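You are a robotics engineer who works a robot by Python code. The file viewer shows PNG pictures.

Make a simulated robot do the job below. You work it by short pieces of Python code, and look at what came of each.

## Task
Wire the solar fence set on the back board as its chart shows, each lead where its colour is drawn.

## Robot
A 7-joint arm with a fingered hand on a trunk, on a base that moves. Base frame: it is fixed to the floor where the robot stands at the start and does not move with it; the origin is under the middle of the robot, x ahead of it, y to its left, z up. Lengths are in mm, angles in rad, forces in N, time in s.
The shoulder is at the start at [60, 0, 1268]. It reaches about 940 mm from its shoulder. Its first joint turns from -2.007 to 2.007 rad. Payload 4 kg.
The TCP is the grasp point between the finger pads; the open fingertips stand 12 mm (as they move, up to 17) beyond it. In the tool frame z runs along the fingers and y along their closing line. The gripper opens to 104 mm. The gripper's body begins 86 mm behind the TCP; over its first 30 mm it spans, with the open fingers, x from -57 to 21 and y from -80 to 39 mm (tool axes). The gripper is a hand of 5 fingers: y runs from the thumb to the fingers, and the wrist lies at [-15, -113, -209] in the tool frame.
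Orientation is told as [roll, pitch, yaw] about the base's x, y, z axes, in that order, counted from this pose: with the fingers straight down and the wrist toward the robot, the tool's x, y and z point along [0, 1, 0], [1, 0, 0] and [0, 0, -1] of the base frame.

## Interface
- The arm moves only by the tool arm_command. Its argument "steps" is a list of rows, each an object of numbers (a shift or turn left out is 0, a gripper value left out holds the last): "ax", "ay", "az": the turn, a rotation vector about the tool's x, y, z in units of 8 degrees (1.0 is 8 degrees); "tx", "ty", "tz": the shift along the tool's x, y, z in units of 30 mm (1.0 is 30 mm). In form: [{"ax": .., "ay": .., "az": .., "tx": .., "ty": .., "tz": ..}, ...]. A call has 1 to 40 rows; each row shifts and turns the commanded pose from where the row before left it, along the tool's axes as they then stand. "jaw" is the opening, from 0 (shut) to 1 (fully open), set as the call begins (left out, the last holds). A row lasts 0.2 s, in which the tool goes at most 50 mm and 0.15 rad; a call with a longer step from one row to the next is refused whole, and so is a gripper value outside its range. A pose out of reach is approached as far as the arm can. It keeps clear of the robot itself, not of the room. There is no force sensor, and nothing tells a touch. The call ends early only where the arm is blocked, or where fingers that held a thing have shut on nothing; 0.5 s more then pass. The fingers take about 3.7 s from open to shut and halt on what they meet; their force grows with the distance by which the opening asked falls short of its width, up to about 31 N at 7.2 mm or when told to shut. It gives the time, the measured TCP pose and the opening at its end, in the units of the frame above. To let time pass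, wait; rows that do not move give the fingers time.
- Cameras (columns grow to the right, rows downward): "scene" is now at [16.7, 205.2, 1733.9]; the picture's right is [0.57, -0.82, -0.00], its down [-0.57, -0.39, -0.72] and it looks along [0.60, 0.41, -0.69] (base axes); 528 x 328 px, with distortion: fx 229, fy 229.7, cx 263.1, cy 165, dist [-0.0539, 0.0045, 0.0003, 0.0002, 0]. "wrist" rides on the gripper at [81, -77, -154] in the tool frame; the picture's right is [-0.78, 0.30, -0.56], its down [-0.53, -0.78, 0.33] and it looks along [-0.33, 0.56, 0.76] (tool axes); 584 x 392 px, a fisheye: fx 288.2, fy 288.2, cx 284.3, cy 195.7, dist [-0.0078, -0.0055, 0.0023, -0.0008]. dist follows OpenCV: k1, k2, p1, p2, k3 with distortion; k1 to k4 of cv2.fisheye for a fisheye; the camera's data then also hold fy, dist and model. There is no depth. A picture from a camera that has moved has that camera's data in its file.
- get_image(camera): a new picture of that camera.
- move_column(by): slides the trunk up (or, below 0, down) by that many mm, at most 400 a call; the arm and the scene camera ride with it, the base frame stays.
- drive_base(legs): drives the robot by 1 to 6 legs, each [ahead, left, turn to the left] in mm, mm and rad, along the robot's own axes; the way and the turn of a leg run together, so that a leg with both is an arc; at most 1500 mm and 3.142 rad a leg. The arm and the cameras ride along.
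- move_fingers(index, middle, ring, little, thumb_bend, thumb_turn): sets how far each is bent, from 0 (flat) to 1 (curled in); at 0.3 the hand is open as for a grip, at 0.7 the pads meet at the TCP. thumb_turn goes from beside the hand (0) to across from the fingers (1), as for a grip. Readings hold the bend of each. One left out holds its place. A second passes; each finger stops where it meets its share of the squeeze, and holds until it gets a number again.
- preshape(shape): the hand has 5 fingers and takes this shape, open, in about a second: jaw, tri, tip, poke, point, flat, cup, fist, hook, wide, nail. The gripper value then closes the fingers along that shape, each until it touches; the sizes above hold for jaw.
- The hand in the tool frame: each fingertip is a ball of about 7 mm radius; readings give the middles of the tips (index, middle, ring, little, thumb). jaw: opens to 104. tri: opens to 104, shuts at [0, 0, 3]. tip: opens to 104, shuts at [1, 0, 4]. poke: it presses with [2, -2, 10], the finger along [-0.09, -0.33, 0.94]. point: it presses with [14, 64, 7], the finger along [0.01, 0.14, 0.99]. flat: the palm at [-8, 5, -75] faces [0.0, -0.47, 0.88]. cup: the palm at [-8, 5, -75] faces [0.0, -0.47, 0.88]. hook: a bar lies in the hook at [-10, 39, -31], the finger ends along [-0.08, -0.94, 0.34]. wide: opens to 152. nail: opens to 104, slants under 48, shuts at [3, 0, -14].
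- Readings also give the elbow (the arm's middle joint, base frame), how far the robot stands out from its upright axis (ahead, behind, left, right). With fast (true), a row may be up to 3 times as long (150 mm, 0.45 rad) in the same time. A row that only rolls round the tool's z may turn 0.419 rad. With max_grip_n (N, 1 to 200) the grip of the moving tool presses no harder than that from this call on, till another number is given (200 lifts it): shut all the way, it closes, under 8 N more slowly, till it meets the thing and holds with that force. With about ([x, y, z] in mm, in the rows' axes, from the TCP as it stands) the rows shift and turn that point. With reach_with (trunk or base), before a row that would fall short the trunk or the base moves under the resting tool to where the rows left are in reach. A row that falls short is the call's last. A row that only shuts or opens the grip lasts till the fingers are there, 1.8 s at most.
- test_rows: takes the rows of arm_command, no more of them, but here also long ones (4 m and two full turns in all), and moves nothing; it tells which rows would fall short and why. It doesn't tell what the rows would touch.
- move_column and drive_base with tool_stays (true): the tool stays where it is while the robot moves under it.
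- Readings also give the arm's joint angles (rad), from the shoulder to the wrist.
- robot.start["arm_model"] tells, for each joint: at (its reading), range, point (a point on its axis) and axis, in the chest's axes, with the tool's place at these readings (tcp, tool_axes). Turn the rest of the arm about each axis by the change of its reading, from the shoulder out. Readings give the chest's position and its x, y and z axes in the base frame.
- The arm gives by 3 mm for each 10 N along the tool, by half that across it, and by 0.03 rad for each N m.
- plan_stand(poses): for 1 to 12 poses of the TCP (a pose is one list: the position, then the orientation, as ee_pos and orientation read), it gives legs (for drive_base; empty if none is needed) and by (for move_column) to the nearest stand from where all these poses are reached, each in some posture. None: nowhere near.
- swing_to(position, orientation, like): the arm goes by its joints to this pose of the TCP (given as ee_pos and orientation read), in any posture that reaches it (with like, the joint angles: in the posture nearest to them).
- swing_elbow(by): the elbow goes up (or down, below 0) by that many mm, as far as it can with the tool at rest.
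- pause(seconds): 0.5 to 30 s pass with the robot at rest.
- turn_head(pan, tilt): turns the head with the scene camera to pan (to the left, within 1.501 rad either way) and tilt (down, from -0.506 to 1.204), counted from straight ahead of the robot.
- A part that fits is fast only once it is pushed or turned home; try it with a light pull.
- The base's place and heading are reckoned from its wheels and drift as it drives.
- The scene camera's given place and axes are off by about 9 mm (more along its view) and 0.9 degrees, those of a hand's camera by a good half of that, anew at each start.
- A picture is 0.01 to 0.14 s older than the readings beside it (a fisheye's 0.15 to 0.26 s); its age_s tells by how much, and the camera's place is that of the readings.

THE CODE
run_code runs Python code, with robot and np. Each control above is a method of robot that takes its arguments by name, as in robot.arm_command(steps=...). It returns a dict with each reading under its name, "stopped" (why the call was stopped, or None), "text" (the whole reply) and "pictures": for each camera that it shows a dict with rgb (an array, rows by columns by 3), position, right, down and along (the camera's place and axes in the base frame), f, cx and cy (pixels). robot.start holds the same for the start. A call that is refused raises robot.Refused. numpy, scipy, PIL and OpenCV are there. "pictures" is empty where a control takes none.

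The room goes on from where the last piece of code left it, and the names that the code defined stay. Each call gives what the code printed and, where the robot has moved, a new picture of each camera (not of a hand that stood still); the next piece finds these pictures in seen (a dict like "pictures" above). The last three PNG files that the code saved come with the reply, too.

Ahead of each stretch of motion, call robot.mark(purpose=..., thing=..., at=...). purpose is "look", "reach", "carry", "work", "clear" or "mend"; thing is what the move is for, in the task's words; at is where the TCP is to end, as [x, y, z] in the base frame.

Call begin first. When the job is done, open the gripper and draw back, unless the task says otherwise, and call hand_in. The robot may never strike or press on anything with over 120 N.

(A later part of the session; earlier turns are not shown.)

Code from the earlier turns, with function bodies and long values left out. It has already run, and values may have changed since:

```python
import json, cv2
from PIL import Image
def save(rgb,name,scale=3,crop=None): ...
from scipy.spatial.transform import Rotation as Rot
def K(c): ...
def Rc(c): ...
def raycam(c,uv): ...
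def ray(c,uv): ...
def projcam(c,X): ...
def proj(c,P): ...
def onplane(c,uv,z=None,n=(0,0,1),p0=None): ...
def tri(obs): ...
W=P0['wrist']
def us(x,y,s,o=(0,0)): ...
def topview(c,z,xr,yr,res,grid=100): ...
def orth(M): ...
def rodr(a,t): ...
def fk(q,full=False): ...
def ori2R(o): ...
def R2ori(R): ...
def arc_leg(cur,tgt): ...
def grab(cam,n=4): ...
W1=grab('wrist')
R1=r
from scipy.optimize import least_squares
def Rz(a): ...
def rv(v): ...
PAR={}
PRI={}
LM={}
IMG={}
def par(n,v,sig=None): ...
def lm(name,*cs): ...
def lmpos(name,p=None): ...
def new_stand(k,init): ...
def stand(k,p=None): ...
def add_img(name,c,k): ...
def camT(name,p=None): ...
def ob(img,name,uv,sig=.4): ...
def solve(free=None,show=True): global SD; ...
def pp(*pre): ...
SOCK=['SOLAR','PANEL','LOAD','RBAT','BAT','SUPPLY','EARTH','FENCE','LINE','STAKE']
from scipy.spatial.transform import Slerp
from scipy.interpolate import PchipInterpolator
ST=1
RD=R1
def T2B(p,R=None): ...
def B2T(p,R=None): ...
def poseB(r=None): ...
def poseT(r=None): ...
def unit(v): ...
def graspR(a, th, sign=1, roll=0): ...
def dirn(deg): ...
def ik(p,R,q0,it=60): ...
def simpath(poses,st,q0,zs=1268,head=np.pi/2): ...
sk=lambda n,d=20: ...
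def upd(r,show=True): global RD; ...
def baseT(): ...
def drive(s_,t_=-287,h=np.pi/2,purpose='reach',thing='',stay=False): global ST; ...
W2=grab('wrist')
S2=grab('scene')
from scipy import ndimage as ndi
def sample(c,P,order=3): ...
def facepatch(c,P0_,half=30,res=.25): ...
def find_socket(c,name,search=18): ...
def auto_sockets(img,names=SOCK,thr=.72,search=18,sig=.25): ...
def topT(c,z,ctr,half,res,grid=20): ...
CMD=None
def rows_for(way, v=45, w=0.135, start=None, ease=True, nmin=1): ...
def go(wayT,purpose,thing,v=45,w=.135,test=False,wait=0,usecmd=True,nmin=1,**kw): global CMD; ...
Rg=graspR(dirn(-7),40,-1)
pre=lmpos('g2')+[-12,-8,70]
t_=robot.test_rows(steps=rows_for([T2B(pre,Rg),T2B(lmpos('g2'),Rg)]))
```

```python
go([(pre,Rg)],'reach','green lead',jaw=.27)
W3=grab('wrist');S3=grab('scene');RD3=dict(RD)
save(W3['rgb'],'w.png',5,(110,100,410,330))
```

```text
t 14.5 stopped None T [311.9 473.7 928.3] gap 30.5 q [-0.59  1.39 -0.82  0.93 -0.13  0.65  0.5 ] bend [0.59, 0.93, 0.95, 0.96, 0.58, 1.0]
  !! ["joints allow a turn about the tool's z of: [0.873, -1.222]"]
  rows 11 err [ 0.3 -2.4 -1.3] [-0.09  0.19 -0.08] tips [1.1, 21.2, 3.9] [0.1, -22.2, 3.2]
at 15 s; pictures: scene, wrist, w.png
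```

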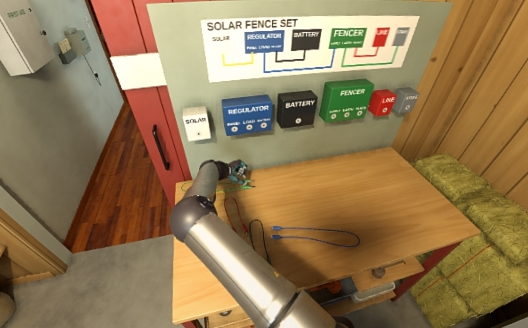

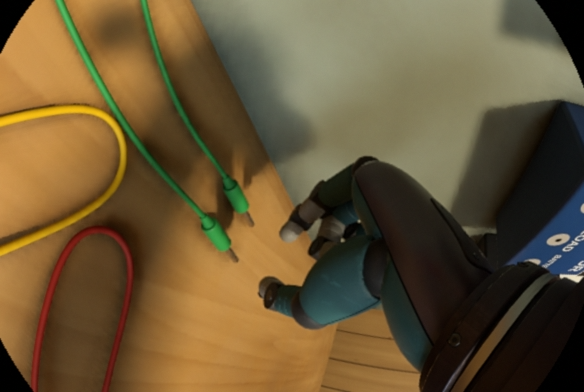

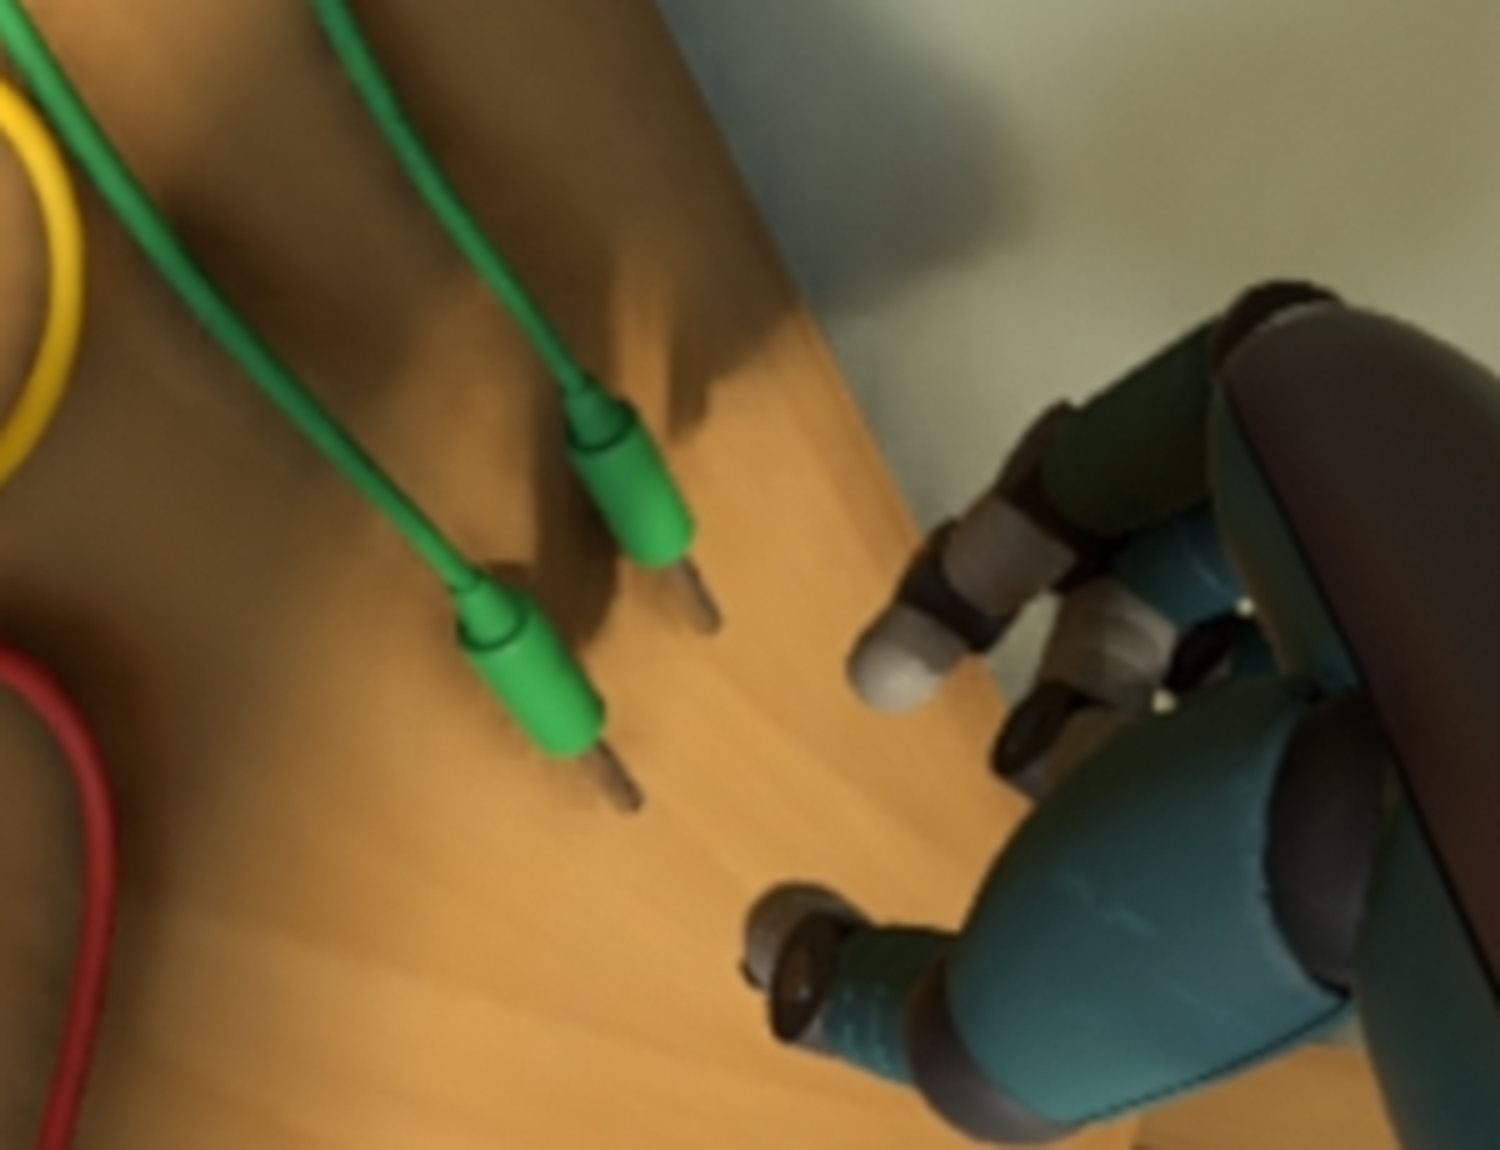

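```python
PL=dict(r=7.,L=31.,rp=3.1,Lp=29.,rs=4.2,Ls=10.)
def circ(C,a,r,n=48):
    u=unit(np.cross(a,[.13,.21,.97]) if abs(a[2])<.9 else np.cross(a,[1,0,0]));v=np.cross(a,u);t=np.linspace(0,2*np.pi,n,endpoint=False)
    return C+r*(np.outer(np.cos(t),u)+np.outer(np.sin(t),v))
def plug_parts(C,a,d):
    return [np.r_[circ(C-a*d['L']/2,a,d['r']),circ(C+a*d['L']/2,a,d['r'])],np.r_[circ(C+a*d['L']/2,a,d['rp']),circ(C+a*(d['L']/2+d['Lp']),a,d['rp'])],np.r_[circ(C-a*d['L']/2,a,d['rs']+.6),circ(C-a*(d['L']/2+d['Ls']),a,d['rs']-.8)]]
def view(c,ctr,half=(60,45),s=10,plugs=(),pts=(),circles=(),gamma=1.):
    x0,y0=int(ctr[0]-half[0]),int(ctr[1]-half[1])
    M=np.array([[s,0,(-x0+.5)*s-.5],[0,s,(-y0+.5)*s-.5]],float)
    src=(255*(np.asarray(c['rgb'])/255.)**gamma).astype(np.uint8)
    im=cv2.warpAffine(src,M,(int(2*half[0]*s),int(2*half[1]*s)),flags=cv2.INTER_CUBIC)
    tf=lambda uv:np.round((np.array(uv)*s+M[:,2])*8).astype(np.int32)
    for C,a,d in plugs:
        for P in plug_parts(np.array(C,float),unit(a),d): cv2.polylines(im,[cv2.convexHull(tf(proj(c,P)))],True,(255,0,255),1,cv2.LINE_AA,3)
    for C,a,r_ in circles: cv2.polylines(im,[tf(proj(c,circ(np.array(C,float),unit(a if a is not None else C-c['position']),r_)))],True,(0,255,255),1,cv2.LINE_AA,3)
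    for P in pts: cv2.drawMarker(im,tuple(int(v) for v in tf(proj(c,P))//8),(255,255,0),0,9)
    cv2.putText(im,f'o=({x0},{y0}) s={s}',(4,14),0,.5,(255,255,255),1)
    return im
def put(name,*ims):
    h=max(i.shape[0] for i in ims);Image.fromarray(np.hstack([np.pad(i,((0,h-i.shape[0]),(0,4),(0,0))) for i in ims])).save(name)
add_img('W3',W3,ST);add_img('S3',S3,ST);auto_sockets('S3');auto_sockets('W3')
ob('W3','g2',us(531,671,5,(110,100)),.4);ob('W3','g1',us(630,481,5,(110,100)),.4)
solve();pp('Z','T','st2','wrist');print(lmpos('g2'),lmpos('g1'))
c=camT('W3');p,R=poseT()
for nm,cc,rd in(('W0',W,robot.start),('W1',W1,R1),('W3',W3,RD3)):
    pb_,Rb_=poseB(rd);print(nm,Rb_.T@(cc['position']-pb_),Rot.from_matrix(Rb_.T@orth(Rc(cc))).as_rotvec())
tips=[p+R@RD['fingertips'][i] for i in(0,4)]
pc=p+R@[.6,0,3.5]
put('v.png',view(c,(265,245),(80,75),8,[(lmpos('g2'),dirn(-7),PL),(lmpos('g1'),dirn(-8),PL),(pc+5*dirn(-7),dirn(-7),PL)],circles=[(t,None,7) for t in tips],gamma=.8))
```

```text
S3 ['SOLAR 0.89 (-0.9,1.0)', 'PANEL 0.94 (-0.9,0.7)', 'LOAD 0.94 (-0.9,0.6)', 'RBAT 0.91 (-1.1,0.4)', 'BAT 0.95 (-0.8,0.6)', 'SUPPLY 0.94 (-1.2,0.5)', 'EARTH 0.92 (-1.2,0.3)', 'FENCE 0.92 (-1.3,0.7)', 'LINE 0.91 (-1.6,0.9)', 'STAKE 0.87 (-2.4,0.8)']
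W3 ['LOAD 0.80 (11.9,16.8)']
rms(sig) 0.38 []
{'wrist.p0': ((-0.6), (2.2)), 'wrist.r0': ((0.0062), (0.003)), 'wrist.p1': ((-2.1), (2.8)), 'wrist.r1': ((-0.0027), (0.0019)), 'wrist.p2': ((-5.3), (2.2)), 'wrist.r2': ((-0.0081), (0.0025)), 'Ztab': ((860.3), (1.9)), 'Zsock': ((1159.6), (2.4)), 'Tface': ((526.8), (2.0)), 'Tback': ((595.7), (2.8)), 'st2.x': ((427.7), (2.8)), 'st2.y': ((0.3), (2.9)), 'st2.h': ((-0.0998), (0.004))}
[320.858 480.702 867.303] [327.08  520.2   867.303]
W0 [  80.734  -77.963 -155.997] [-0.675  0.671  2.507]
W1 [  82.332  -77.325 -154.869] [-0.675  0.672  2.507]
W3 [  79.584  -75.941 -155.865] [-0.676  0.671  2.507]
at 15 s; pictures: v.png
```

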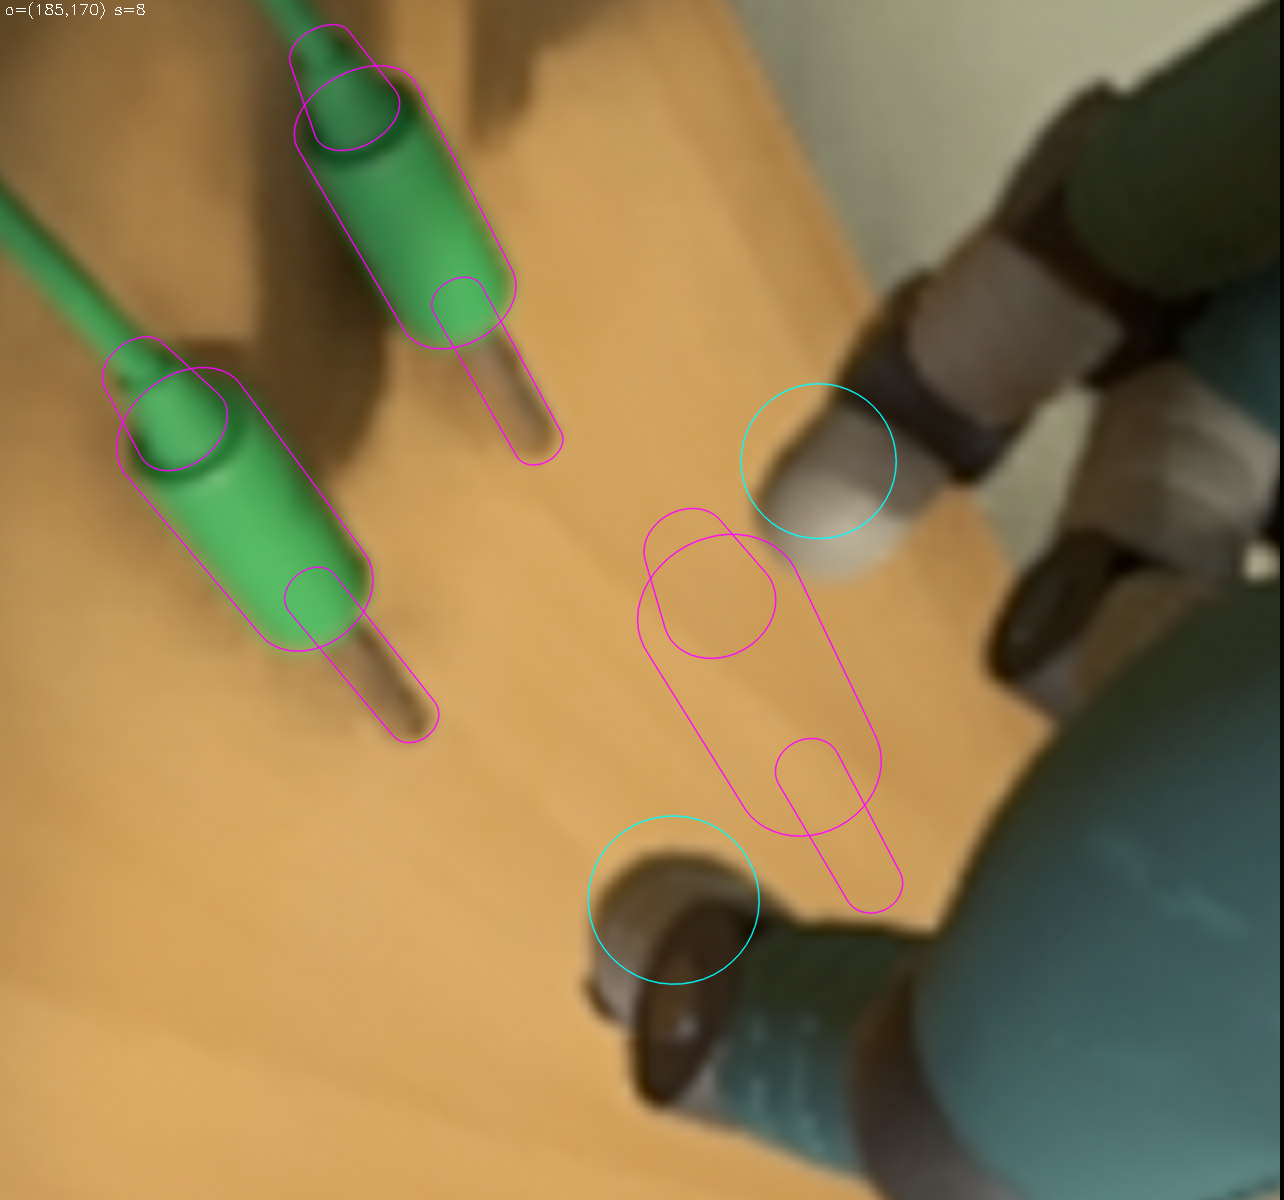

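```python
NCAM=np.array([81.,-77.,-154.3]);RCAM=Rot.from_matrix([poseB(rd)[1].T@orth(Rc(cc)) for cc,rd in((W,robot.start),(W1,R1),(W3,RD3))]).mean().as_matrix()
def toolB(c):
    R=orth(Rc(c))@RCAM.T;return np.array(c['position'])-R@NCAM,R
print('W2 cam-tcp',toolB(W2)[0],[932.4,113.2,1166.4]);print('W3',toolB(W3)[0],RD3['ee_pos'],CMD[0])
print([robot.get_image(camera='wrist')['pictures']['wrist']['position'] for _ in range(2)])
TC=dict(W3);TC.update(position=NCAM,right=RCAM[:,0],down=RCAM[:,1],along=RCAM[:,2])
for n in 'xyh': par('stT.'+n,0,1e-5)
add_img('TC',TC,'T')
for i in range(3): PRI[f'TC.p{i}']=(0,1e-3);PRI[f'TC.r{i}']=(0,1e-6)
def toolpt(name,P,uv,sig): LM[name]=[(None,float(v)) for v in P];ob('TC',name,uv,sig)
toolpt('i30',[1.1,21.2,3.9],us(828,507,8,(185,170)),1.);toolpt('t30',[.1,-22.2,3.2],us(672,932,8,(185,170)),1.)
def camTool(c):
    d=camT('TC');d['rgb']=c['rgb'];return d
def toolT(img):
    c=camT(img);t=camT('TC');R=Rc(c)@Rc(t).T;return c['position']-R@t['position'],R
ob('S3','cFR',(480.3,232.5),1.)
solve();pp('Z','Tf','Tb','st2','wrist','scene','cFR');print(lmpos('g2'),lmpos('g1'),toolT('W3')[0],poseT()[0])
c=camT('W3')
put('v.png',view(c,(545,250),(39,60),6,circles=[(lmpos(n),[0,1,0],11.5) for n in SOCK[1:4]]),view(camTool(W2),(275,265),(50,100),6,circles=[(t,None,7) for t in([-.2,57,2.9],[.3,-58.5,2.3])]),view(camTool(W3),(275,265),(35,60),6,circles=[(RD3['fingertips'][i],None,7) for i in(0,4)]))
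```

```text
W2 cam-tcp [ 931.166  112.281 1166.568] [932.4, 113.2, 1166.4]
W3 [788.64  441.878 930.43 ] [788.3, 440.9, 928.3] [788.202 443.322 929.614]
[array([614.4, 403.4, 997.2]), array([614.4, 403.4, 997.2])]
rms(sig) 0.4 []
{'scene.p0': ((7.4), (2.3)), 'scene.r0': ((-0.0016), (0.003)), 'scene.p1': ((-0.4), (3.0)), 'scene.r1': ((0.004), (0.0026)), 'scene.p2': ((4.2), (2.9)), 'scene.r2': ((-0.0024), (0.0022)), 'wrist.p0': ((1.2), (0.6)), 'wrist.r0': ((0.0072), (0.0026)), 'wrist.p1': ((-5.8), (0.9)), 'wrist.r1': ((-0.0036), (0.0018)), 'wrist.p2': ((-6.0), (2.0)), 'wrist.r2': ((-0.0095), (0.0021)), 'Ztab': ((861.5), (1.2)), 'Zsock': ((1161.5), (1.4)), 'Tface': ((528.9), (1.7)), 'Tback': ((597.4), (2.6)), 'cFR.s': ((1205.6), (6.0)), 'st2.x': ((426.0), (2.3)), 'st2.y': ((2.1), (2.2)), 'st2.h': ((-0.0987), (0.0033))}
[321.574 482.273 868.542] [327.757 521.839 868.542] [317.516 473.226 930.289] [317.306 472.374 928.3  ]
at 15 s; pictures: v.png
```

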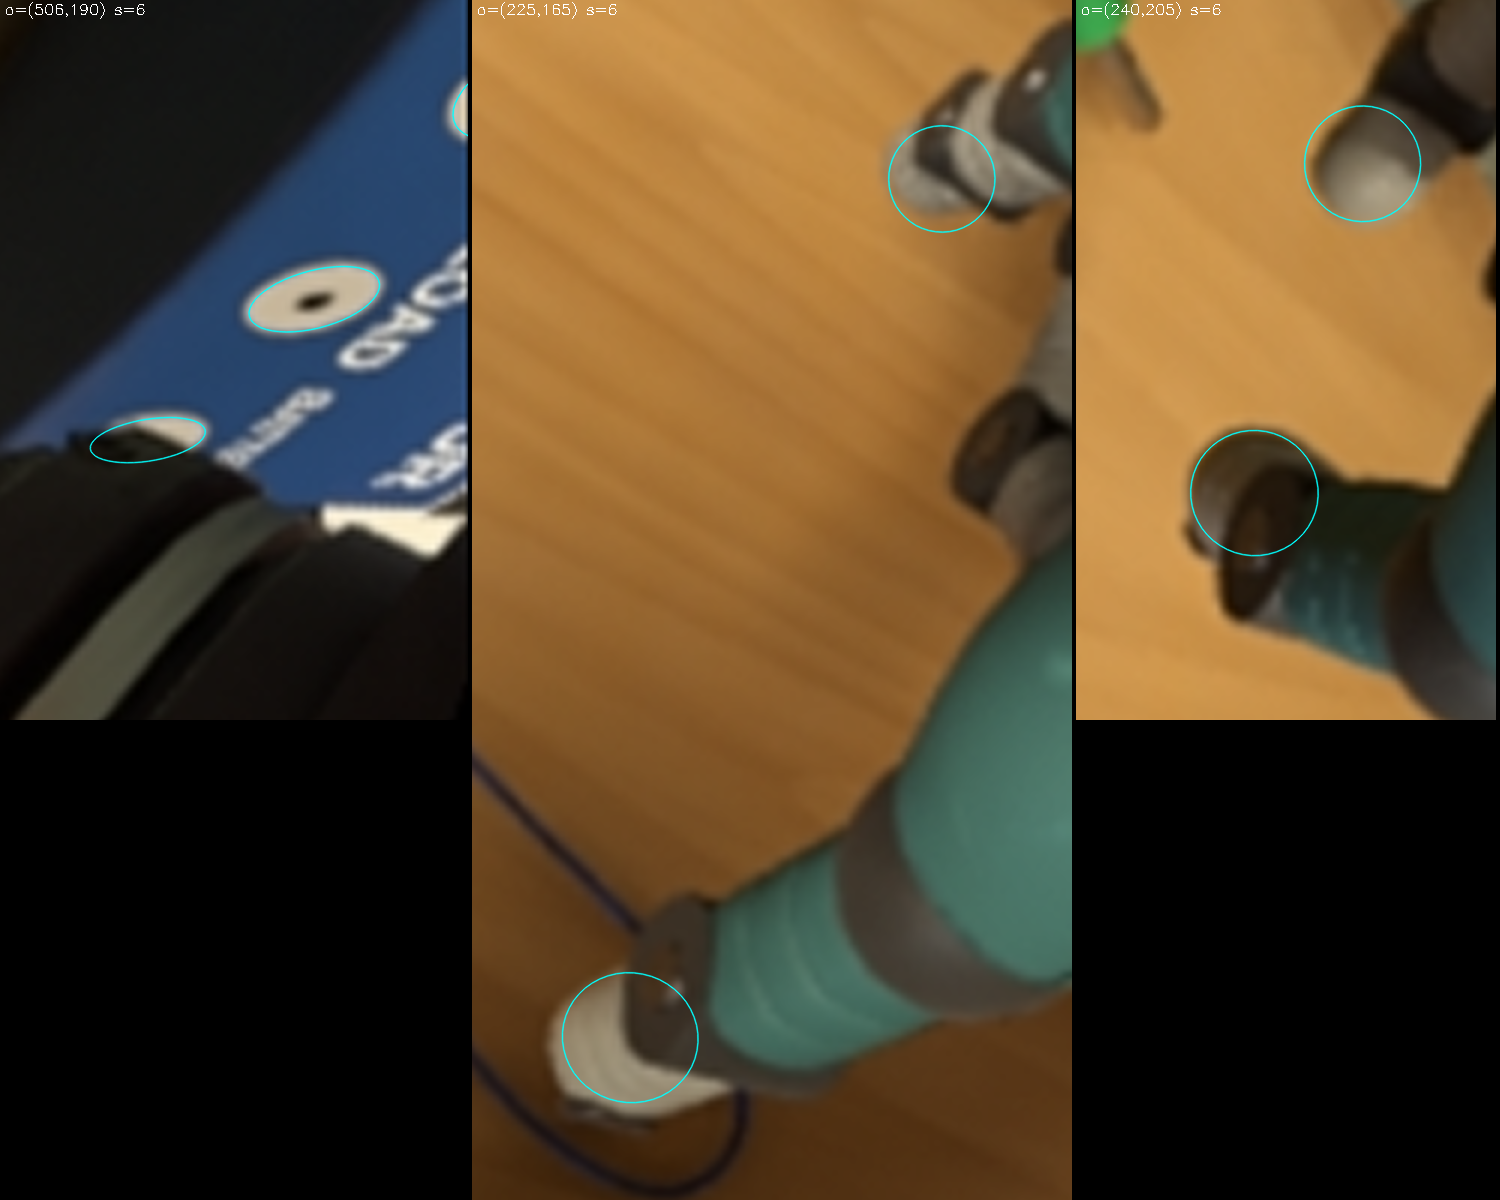

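```python
def isplug(col,rgb):
    r_,g,b=[rgb[...,i]+1e-3 for i in range(3)]
    if col=='green': return (g>1.3*r_)&(g>1.25*b)
    if col=='red': return (r_>2.3*g)&(r_>2.3*b)
    if col=='blue': return (b>1.35*r_)&(b>1.2*g)
    if col=='yellow': return (b<.36*g)&(g>.68*r_)&(g<1.0*r_)
    if col=='black': return (r_<95)&(r_<1.6*b+8)&(b<1.3*r_+8)
def samp(img,uv): return np.stack([ndi.map_coordinates(img[...,k],[uv[...,1],uv[...,0]],order=1,mode='nearest') for k in range(3)],-1)
def sil(c,C,a,d,pin=False):
    # silhouette points (3D) of the body, with outward helper points
    o=np.array(c['position']);w=o-C;wp=w-a*(w@a);D=np.linalg.norm(wp);e1=wp/D;e2=np.cross(a,e1);P=[];Q=[];kind=[]
    def sides(r0,r1,l0,l1,n,k):
        for sg in(1,-1):
            for f_ in np.linspace(0,1,n):
                r_=r0+(r1-r0)*f_;cs=r_/D;nn=cs*e1+sg*np.sqrt(1-cs*cs)*e2;X=C+a*(l0+(l1-l0)*f_)+r_*nn;P.append(X);Q.append((X+a*.5,X+nn));kind.append(k)
    L=d['L']/2;sides(d['r'],d['r'],-L+2,L-2,14,0)
    for end in(1,-1):
        far=(w@a-end*L)*end>0
        for ph in np.linspace(-1.2,1.2,9):
            nn=(-1 if far else 1)*np.cos(ph)*e1+np.sin(ph)*e2;tt=np.cross(a,nn)
            if abs(np.sin(ph))*d['r']<(d['rs']+1.5 if end<0 else (d['rp']+.8 if far else -1)): continue
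            X=C+a*end*L+d['r']*nn;P.append(X);Q.append((X+tt*.5,X+a*end));kind.append(1)
    sides(d['rs']+.3,d['rs']-.5,-L-d['Ls']*.6,-L-d['Ls']*.9,2,3)
    if pin: sides(d['rp'],d['rp'],L+(3 if d['Lp']<15 else 12),L+d['Lp']-2,3 if d['Lp']<15 else 7,2)
    return np.array(P),np.array(Q),np.array(kind)
def edges(c,C,a,d,col,rng=3.,mask=None,pin=False):
    img=np.asarray(c['rgb']).astype(float);P,Q,kind=sil(c,C,a,d,pin);u=proj(c,P);t=proj(c,Q[:,0])-u;o=proj(c,Q[:,1])-u
    n=np.c_[t[:,1],-t[:,0]];n/=np.linalg.norm(n,axis=1)[:,None];n*=np.sign((n*o).sum(1))[:,None]
    ss=np.arange(-rng-3,rng+3.01,.1);out=[]
    for i in range(len(P)):
        if kind[i]==3 or (mask and mask(u[i])): continue
        pr=samp(img,u[i]+ss[:,None]*n[i]);k=15
        g=np.linalg.norm(pr[2*k:]-pr[:-2*k],axis=1);sm=ss[k:-k]
        ok=np.abs(sm)<=(rng if kind[i]!=2 else min(rng,2))
        if kind[i]!=2: ok&=isplug(col,pr[:-2*k])&~isplug(col,pr[2*k:])
        if not ok.any(): continue
        j=np.argmax(g*ok)+k
        if g[j-k]<18: continue
        for _ in range(3):
            lo,hi=max(j-17,0),min(j+17,len(ss)-1);dv=pr[lo]-pr[hi];al=np.clip((pr[lo:hi+1]-pr[hi])@dv/(dv@dv+1e-9),0,1)
            e=ss[lo]+(al.sum()-.5)*.1;j=int(round((e-ss[0])/.1))
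        out.append((i,u[i]+e*n[i],n[i]))
    return out
def fitplug(cams,C0,a0,d,col,prior,fitd=(),masks=None,pin=False,rngs=(5,3,2,1.5),show=True):
    C=np.array(C0,float);a=unit(a0);d=dict(d)
    for rng in rngs:
        E=[edges(c,C,a,d,col,rng,masks[i] if masks else None,pin) for i,c in enumerate(cams)];N=[len(sil(c,C,a,d,pin)[0]) for c in cams]
        b1=unit(np.cross(a,[.3,.5,.8]));b2=np.cross(a,b1)
        def un(x): return C+x[:3],unit(a+(b1*x[3]+b2*x[4])/30),{**d,**{k:d[k]+x[5+i] for i,k in enumerate(fitd)}}
        def f(x):
            C_,a_,d_=un(x);res=[]
            for c,e,nn in zip(cams,E,N):
                P=sil(c,C_,a_,d_,pin)[0]
                if len(P)!=nn: res+= [30.]*len(e);continue
                u=proj(c,P);res+=[(u[i]-q)@n/.3 for i,q,n in e]
            res=np.array(res);res=np.sign(res)*np.sqrt(4*np.log1p(res**2/4))
            return np.r_[res,prior(C_,a_)]
        so=least_squares(f,np.zeros(5+len(fitd)),diff_step=None);C,a,d=un(so.x)
    ne=sum(map(len,E))
    if show: print('fit',C.round(2),a.round(3),'yaw %.1f'%np.degrees(np.arctan2(a[1],a[0])),{k:round(d[k],2) for k in fitd},'n',[len(e) for e in E],'rms px %.2f'%(.3*np.sqrt(np.mean(so.fun[:ne]**2))),'prior',so.fun[ne:].round(1))
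    return C,a,d
def lying(sz=.05): return lambda C,a:np.array([(C[2]-PAR['Ztab']-7)/sz,a[2]/.005])
cs=[camT('W3'),camT('W2'),camT('W1')]
G2=fitplug(cs,lmpos('g2'),dirn(-7),PL,'green',lying(3),('r','L'))
G1=fitplug(cs,lmpos('g1'),dirn(-7),PL,'green',lying(3),('r','L'))
G2=fitplug(cs[:1],lmpos('g2'),dirn(-7),PL,'green',lying(),('r','L','rp'),pin=True)
put('v.png',view(cs[0],(228,220),(45,50),10,[G2,G1]))
```

```text
fit [321.57 482.34 868.58] [ 0.993 -0.122 -0.   ] yaw -7.0 {'r': np.float64(6.91), 'L': np.float64(30.99)} n [39, 35, 34] rms px 0.42 prior [ 0.  -0.1]
fit [327.75 521.88 868.57] [ 0.993 -0.122 -0.   ] yaw -7.0 {'r': np.float64(6.91), 'L': np.float64(30.99)} n [39, 34, 34] rms px 0.44 prior [ 0.  -0.1]
fit [322.72 482.29 868.54] [ 0.991 -0.135  0.   ] yaw -7.8 {'r': np.float64(6.69), 'L': np.float64(29.08), 'rp': np.float64(2.65)} n [53] rms px 0.35 prior [-0.  0.]
at 15 s; pictures: v.png
```

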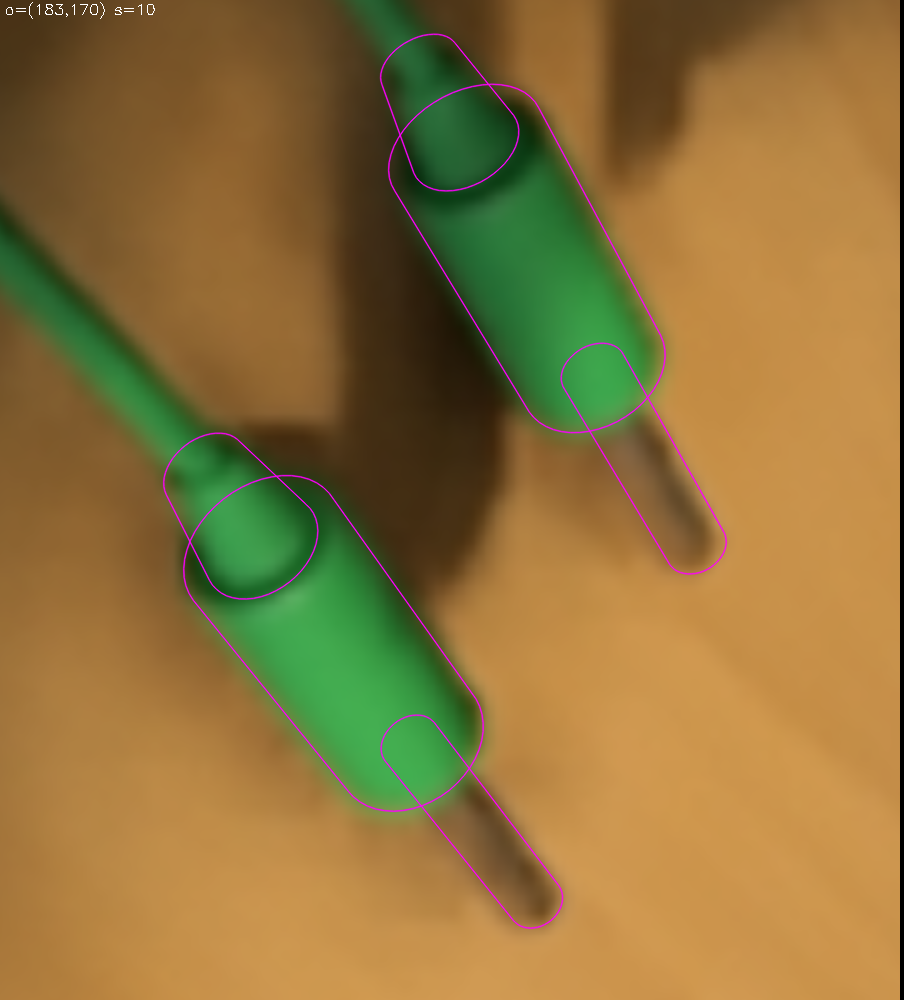

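```python
def sil(c,C,a,d,pin=False,fars=None):
    o=np.array(c['position']);w=o-C;wp=w-a*(w@a);D=np.linalg.norm(wp);e1=wp/D;e2=np.cross(a,e1);P=[];Q=[];kind=[]
    def sides(r_,l0,l1,n,k):
        for sg in(1,-1):
            cs=r_/D;nn=cs*e1+sg*np.sqrt(1-cs*cs)*e2
            for f_ in np.linspace(0,1,n):
                X=C+a*(l0+(l1-l0)*f_)+r_*nn;P.append(X);Q.append((X+a*.5,X+nn));kind.append(k)
    L=d['L']/2;sides(d['r'],-L+2,L-2,14,0)
    for end in(1,-1):
        far=(w@a-end*L)*end>0;sg=-1 if far else 1
        for ph in np.linspace(-1.2,1.2,9):
            nn=sg*np.cos(ph)*e1+np.sin(ph)*e2;tt=sg*np.cos(ph)*e2-np.sin(ph)*e1
            X=C+a*end*L+(d['r']-.3)*nn;P.append(X);Q.append((X+tt*.5,X+a*end))
            kind.append(3 if abs(ph)<(1. if end<0 else (.5 if not far else -1)) else 1)
    if pin: sides(d['rp'],L+(3 if d['Lp']<15 else 12),L+d['Lp']-3,3 if d['Lp']<15 else 7,2)
    return np.array(P),np.array(Q),np.array(kind)
PL.update(r=6.8,L=30,rp=2.8)
G2=fitplug(cs,lmpos('g2'),dirn(-7),PL,'green',lying(3),('r','L'))
G1=fitplug(cs,lmpos('g1'),dirn(-7),PL,'green',lying(3),('r','L'))
G2=fitplug(cs[:1],lmpos('g2'),dirn(-7),PL,'green',lying(),pin=True)
PC=np.array([.7,-.4,3.6])
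def rel_go(img,wayT,*a,**kw):
    # poses wanted for the tool as the camera fit sees it; the command is shifted by the same amount
    global CMD
    CMD=T2B(*toolT(img));return go(wayT,*a,**kw)
Rg=graspR(G2[1],40,-1);pg=G2[0]-3*G2[1]-Rg@PC+[0,0,.8]
rel_go('W3',[(pg+[0,0,22],Rg),(pg,Rg)],'reach','green lead',v=16,jaw=.22)
W4=grab('wrist');RD4=dict(RD);add_img('W4',W4,ST)
print(toolT('W4')[0],pg)
c=camT('W4')
put('v.png',view(c,(270,250),(65,60),10,[G2,G1],gamma=.8))
```

```text
fit [321.3  481.85 869.8 ] [ 0.989 -0.147  0.002] yaw -8.5 {'r': np.float64(6.83), 'L': np.float64(28.0)} n [36, 39, 39] rms px 0.37 prior [0.4 0.4]
fit [327.66 521.41 869.27] [ 0.99  -0.144  0.002] yaw -8.3 {'r': np.float64(6.75), 'L': np.float64(28.99)} n [36, 39, 39] rms px 0.40 prior [0.2 0.4]
fit [322.55 482.38 868.54] [ 0.99  -0.138 -0.001] yaw -7.9 {} n [50] rms px 0.38 prior [-0.1 -0.1]
t 16.0 stopped None T [317.1 484.9 872.3] gap 22.3 q [-0.54  1.53 -0.82  0.78 -0.13  0.67  0.56] bend [0.61, 0.93, 0.95, 0.96, 0.62, 1.0]
  !! ["joints allow a turn about the tool's z of: [0.698, -1.222]"]
  rows 5 err [-0.8  1.5 -0.2] [-0.25 -0.17 -0.04] tips [0.5, 19.0, 4.1] [0.1, -17.9, 3.2]
[316.964 483.243 872.785] [317.878 483.434 872.547]
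at 16 s; pictures: scene, wrist, v.png
```

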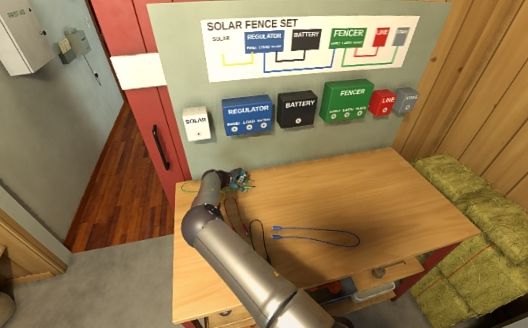

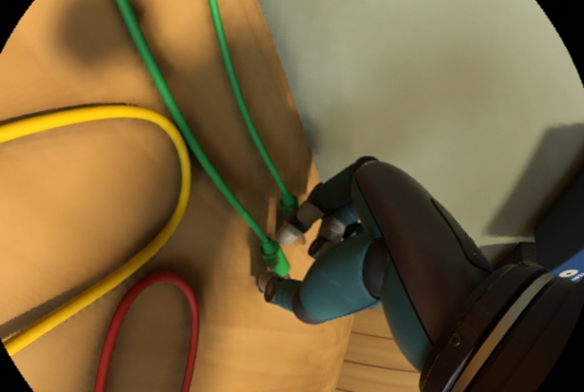

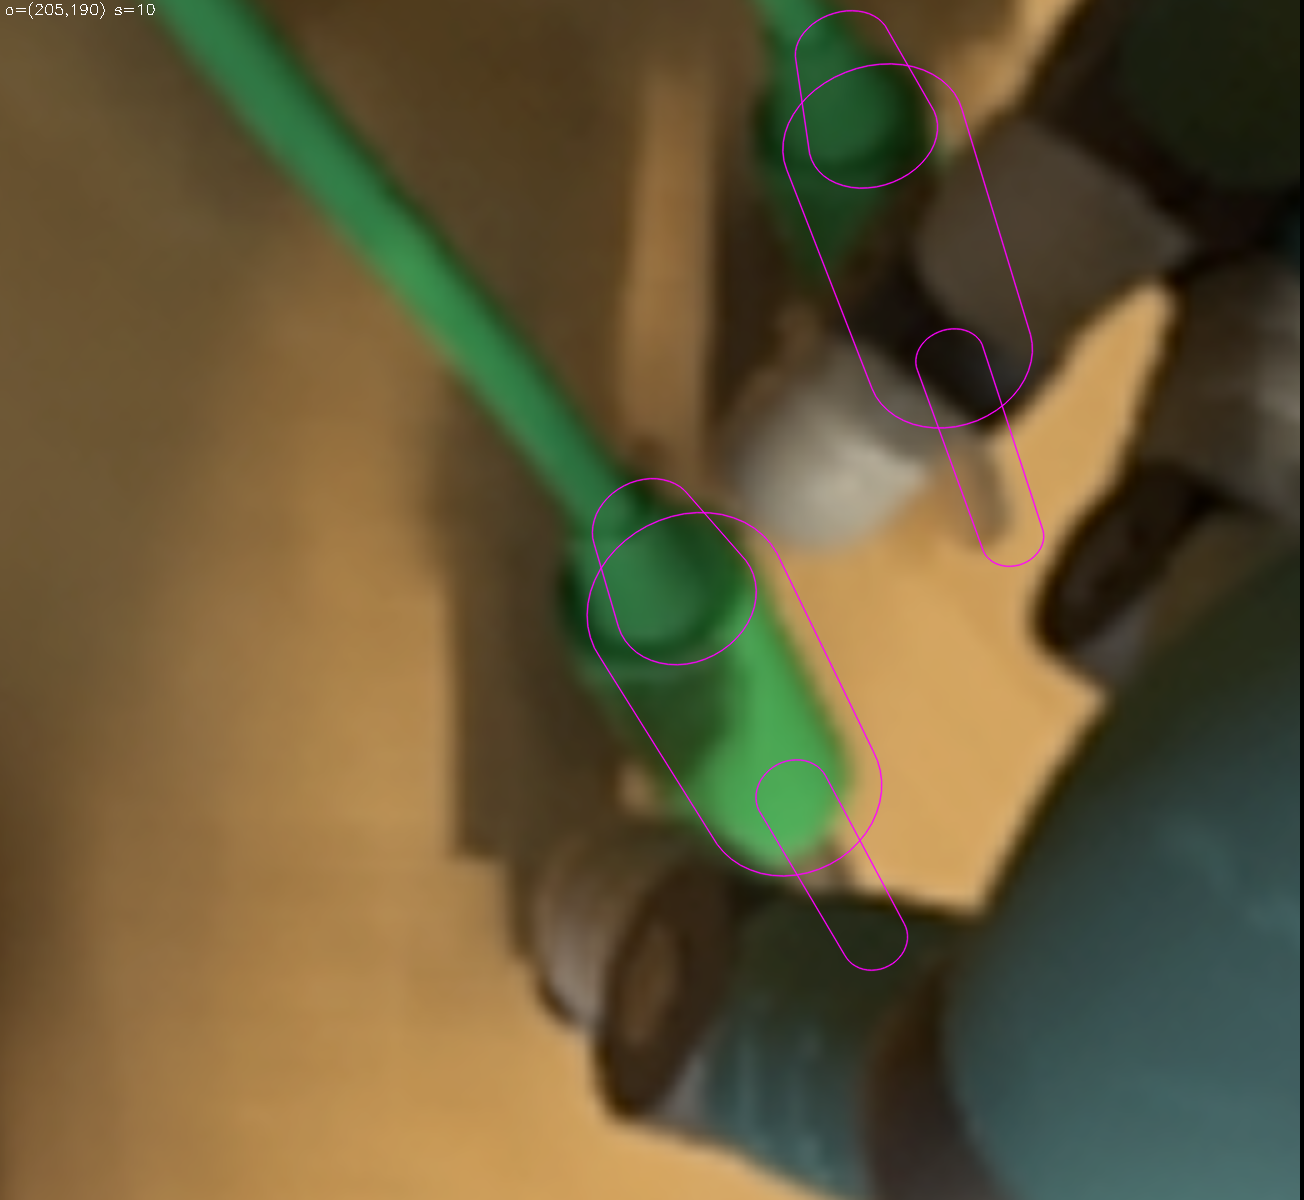

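```python
def add_img(name,c,k):
    cam='wrist' if c['model']=='fisheye' else 'scene'
    IMG[name]=(c,cam,k)
    for i in range(3): par(f'{name}.p{i}',0,.7);par(f'{name}.r{i}',0,.002)
for n in IMG:
    if n!='TC':
        for i in range(3): PRI[f'{n}.p{i}']=(0,.7)
PL.update(L=29)
def ob_plug(img,name,fit,sig=.3):
    C,a,d=fit;c=camT(img);ob(img,name,proj(c,C),sig)
for im in('W3','W4'):
    f_=fitplug([camT(im)],G2[0],G2[1],PL,'green',lambda C,a:np.r_[(C-G2[0])/1.,a[2]/.005,(a[1]+.14)/.01]);ob_plug(im,'g2',f_)
auto_sockets('W4',search=8)
solve();pp('Z','Tf','wrist','W4','W3');p,R=toolT('W4');print(lmpos('g2'),p,[p+R@RD['fingertips'][i] for i in(0,4)])
c=camT('W4')
put('v.png',view(c,(275,255),(45,50),10,[(lmpos('g2'),G2[1],PL)],circles=[(p+R@RD['fingertips'][i],None,7) for i in(0,4)],gamma=.8),view(c,(560,270),(24,25),10,circles=[(lmpos(n),[0,1,0],12) for n in SOCK[1:4]]))
```

```text
fit [322.6  482.28 868.69] [ 0.99  -0.138  0.002] yaw -7.9 {} n [36] rms px 0.37 prior [ 0.  -0.1  0.2  0.5  0.2]
fit [321.03 482.29 866.74] [ 0.991 -0.136  0.003] yaw -7.8 {} n [34] rms px 0.35 prior [-1.5 -0.1 -1.8  0.6  0.4]
W4 ['RBAT 0.90 (-2.1,-2.1)']
rms(sig) 0.41 []
{'wrist.p0': ((1.3), (0.6)), 'wrist.r0': ((0.0066), (0.0026)), 'wrist.p1': ((-5.8), (0.9)), 'wrist.r1': ((-0.004), (0.0017)), 'wrist.p2': ((-5.5), (2.1)), 'wrist.r2': ((-0.0094), (0.0022)), 'Ztab': ((860.3), (1.1)), 'Zsock': ((1160.8), (1.5)), 'Tface': ((529.5), (1.7)), 'W3.p0': ((-0.9), (0.6)), 'W3.r0': ((0.0003), (0.0018)), 'W3.p1': ((-0.4), (0.6)), 'W3.r1': ((-0.0015), (0.0017)), 'W3.p2': ((-0.4), (0.6)), 'W3.r2': ((-0.0003), (0.0016)), 'W4.p0': ((0.7), (0.6)), 'W4.r0': ((-0.0003), (0.0019)), 'W4.p1': ((0.3), (0.6)), 'W4.r1': ((0.0004), (0.0017)), 'W4.p2': ((0.3), (0.6)), 'W4.r2': ((0.0003), (0.0015))}
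[322.481 482.617 867.298] [317.883 483.416 873.441] [array([322.717, 501.915, 869.909]), array([317.386, 465.405, 870.987])]
at 16 s; pictures: v.png
```

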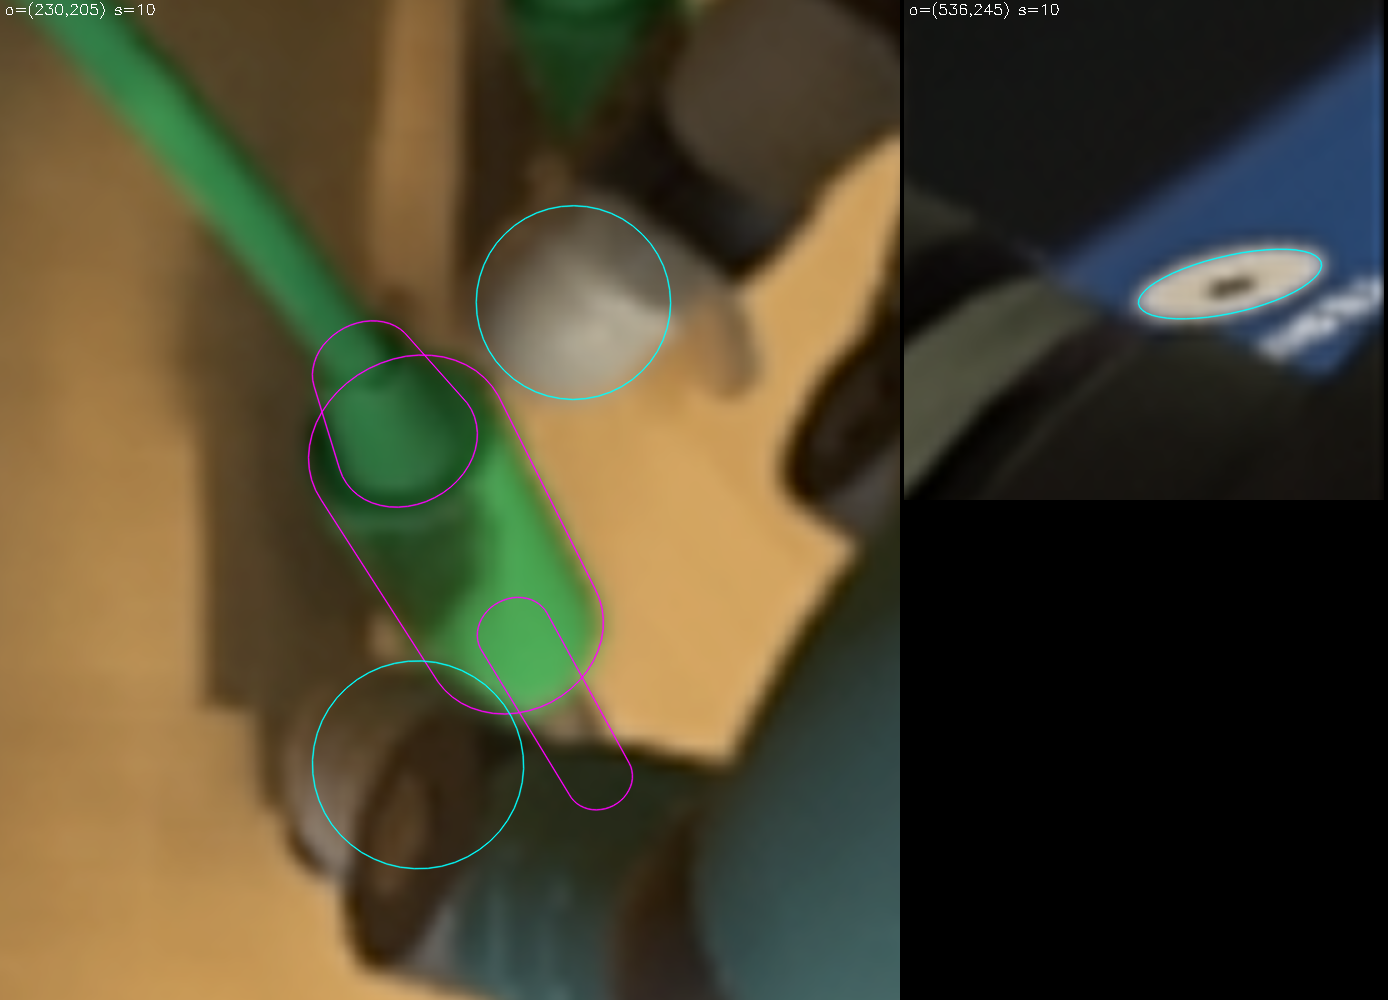

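```python
p,R=toolT('W4')
rel_go('W4',[(p+[0,-.5,-2.8],R)],'reach','green lead')
r=upd(robot.arm_command(steps=[{}],jaw=0));print(r['fingertips'])
W5=grab('wrist');RD5=dict(RD);add_img('W5',W5,ST);auto_sockets('W5',search=8);solve(lambda n:n.startswith('W5.'))
c=camT('W5');p,R=toolT('W5');print(p)
F5=fitplug([c],lmpos('g2'),G2[1],PL,'green',lambda C,a:np.r_[(C-lmpos('g2'))/[1,2,1],a[2]/.03,(a[1]+.14)/.05])
print(R.T@(F5[0]-p),R.T@F5[1])
put('v.png',view(c,(275,255),(45,50),10,[F5],circles=[(p+R@RD['fingertips'][i],None,7) for i in(0,4)],gamma=.8))
```

```text
t 16.4 stopped None T [316.9 485.1 871.9] gap 22.5 q [-0.54  1.53 -0.82  0.77 -0.13  0.68  0.56] bend [0.61, 0.93, 0.95, 0.96, 0.62, 1.0]
  !! ["joints allow a turn about the tool's z of: [0.698, -1.222]"]
  rows 1 err [-1.   2.2  1.3] [ 0.06 -0.22  0.03] tips [-0.3, 19.1, 3.7] [0.1, -17.9, 3.2]
t 18.0 stopped None T [317.  484.3 873.2] gap 3.4 q [-0.54  1.54 -0.82  0.77 -0.13  0.67  0.57] bend [0.63, 0.98, 1.0, 1.0, 0.69, 1.0]
  !! ["joints allow a turn about the tool's z of: [0.698, -1.222]"]
[[-0.3, 13.0, 4.9], [-8.1, -2.8, -53.7], [-25.7, -7.0, -63.3], [-35.3, -8.0, -67.9], [0.9, -7.7, 2.6]]
W5 ['RBAT 0.89 (-1.2,0.1)']
rms(sig) 0.4 []
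[316.872 483.978 871.778]
fit [322.11 485.73 866.3 ] [ 0.985 -0.174  0.006] yaw -10.0 {} n [22] rms px 0.27 prior [-0.4  1.6 -1.   0.2 -0.7]
[-0.245  2.426  7.386] [-0.768 -0.039  0.639]
at 18 s; pictures: scene, wrist, v.png
```

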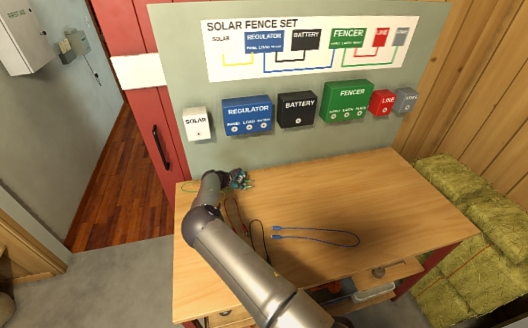

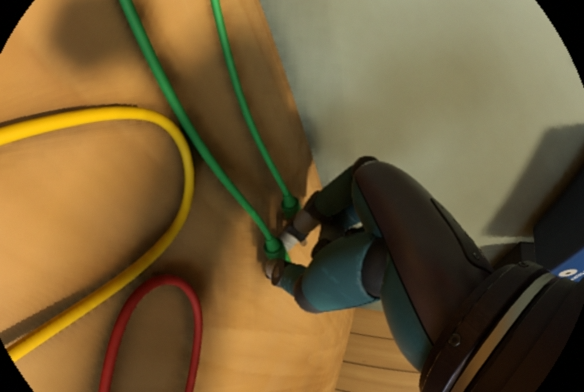

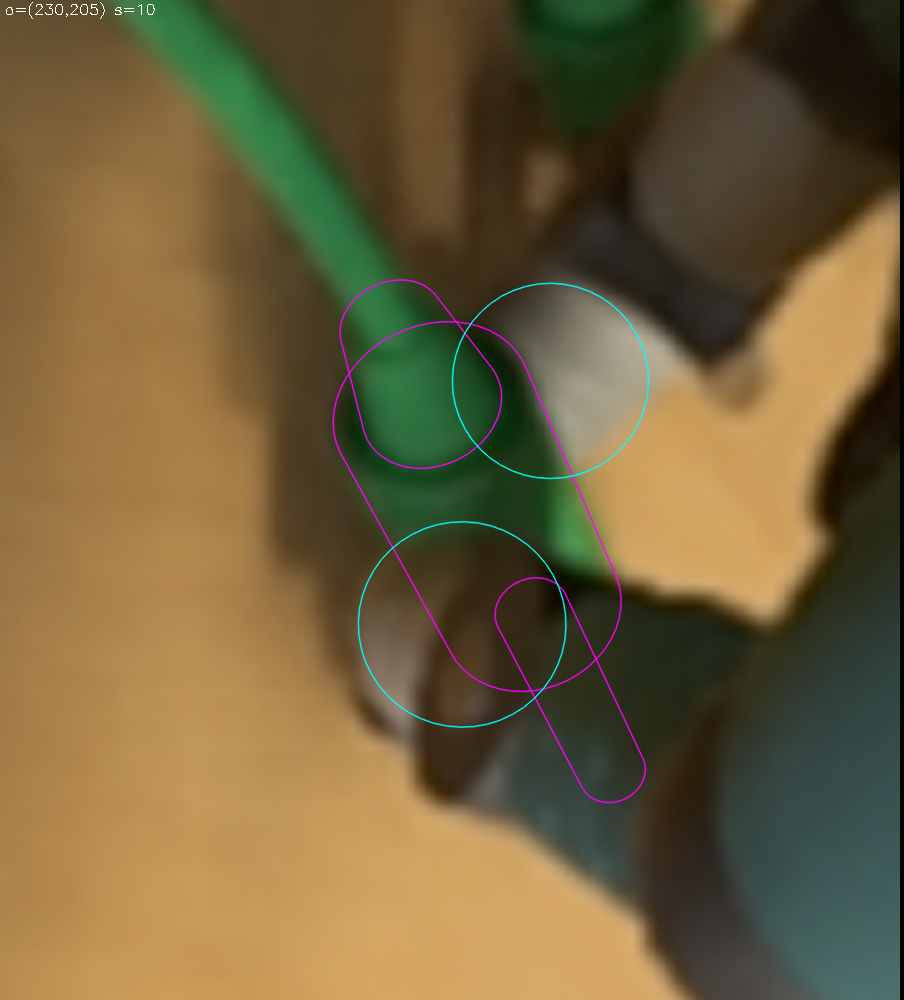

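```python
p,R=toolT('W5');z_set=p[2]
Rs_=graspR(dirn(75),40,-1)
way=[(p+[3,-4,20],R),(p+[50,-30,50],graspR(dirn(5),40,-1))]
CMD=T2B(p,R);go(way+[(np.array([620,370,z_set+15]),Rs_),(np.array([620,370,z_set]),Rs_)],'carry','green lead',test=True)
rel_go('W5',way,'carry','green lead',v=14)
W6=grab('wrist');RD6=dict(RD);add_img('W6',W6,ST)
put('v.png',view(camTool(W5),(275,250),(35,45),10,gamma=.7),view(camTool(W6),(275,250),(35,45),10,gamma=.7))
```

```text
13 every row is in reach
fingertips at the last pose, as now bent (base frame): [[1069.0, 316.0, 865.0], [1072.0, 281.0, 915.0], [1079.0, 286.0, 933.0], [1082.0, 291.0, 944.0], [1088.0, 307.0, 867.0]]
t 20.3 stopped None T [368.3 452.7 917.9] gap 4.8 q [-0.58  1.29 -0.79  1.25 -0.21  0.22  0.38] bend [0.65, 1.0, 1.0, 1.0, 0.68, 0.98]
  !! ["joints allow a turn about the tool's z of: [1.571, -1.571]"]
  rows 8 err [ 1.5 -1.2 -3.9] [-0.11 -0.   -0.08] tips [1.5, 11.4, 5.3] [7.1, -9.5, 3.7]
at 20 s; pictures: scene, wrist, v.png
```

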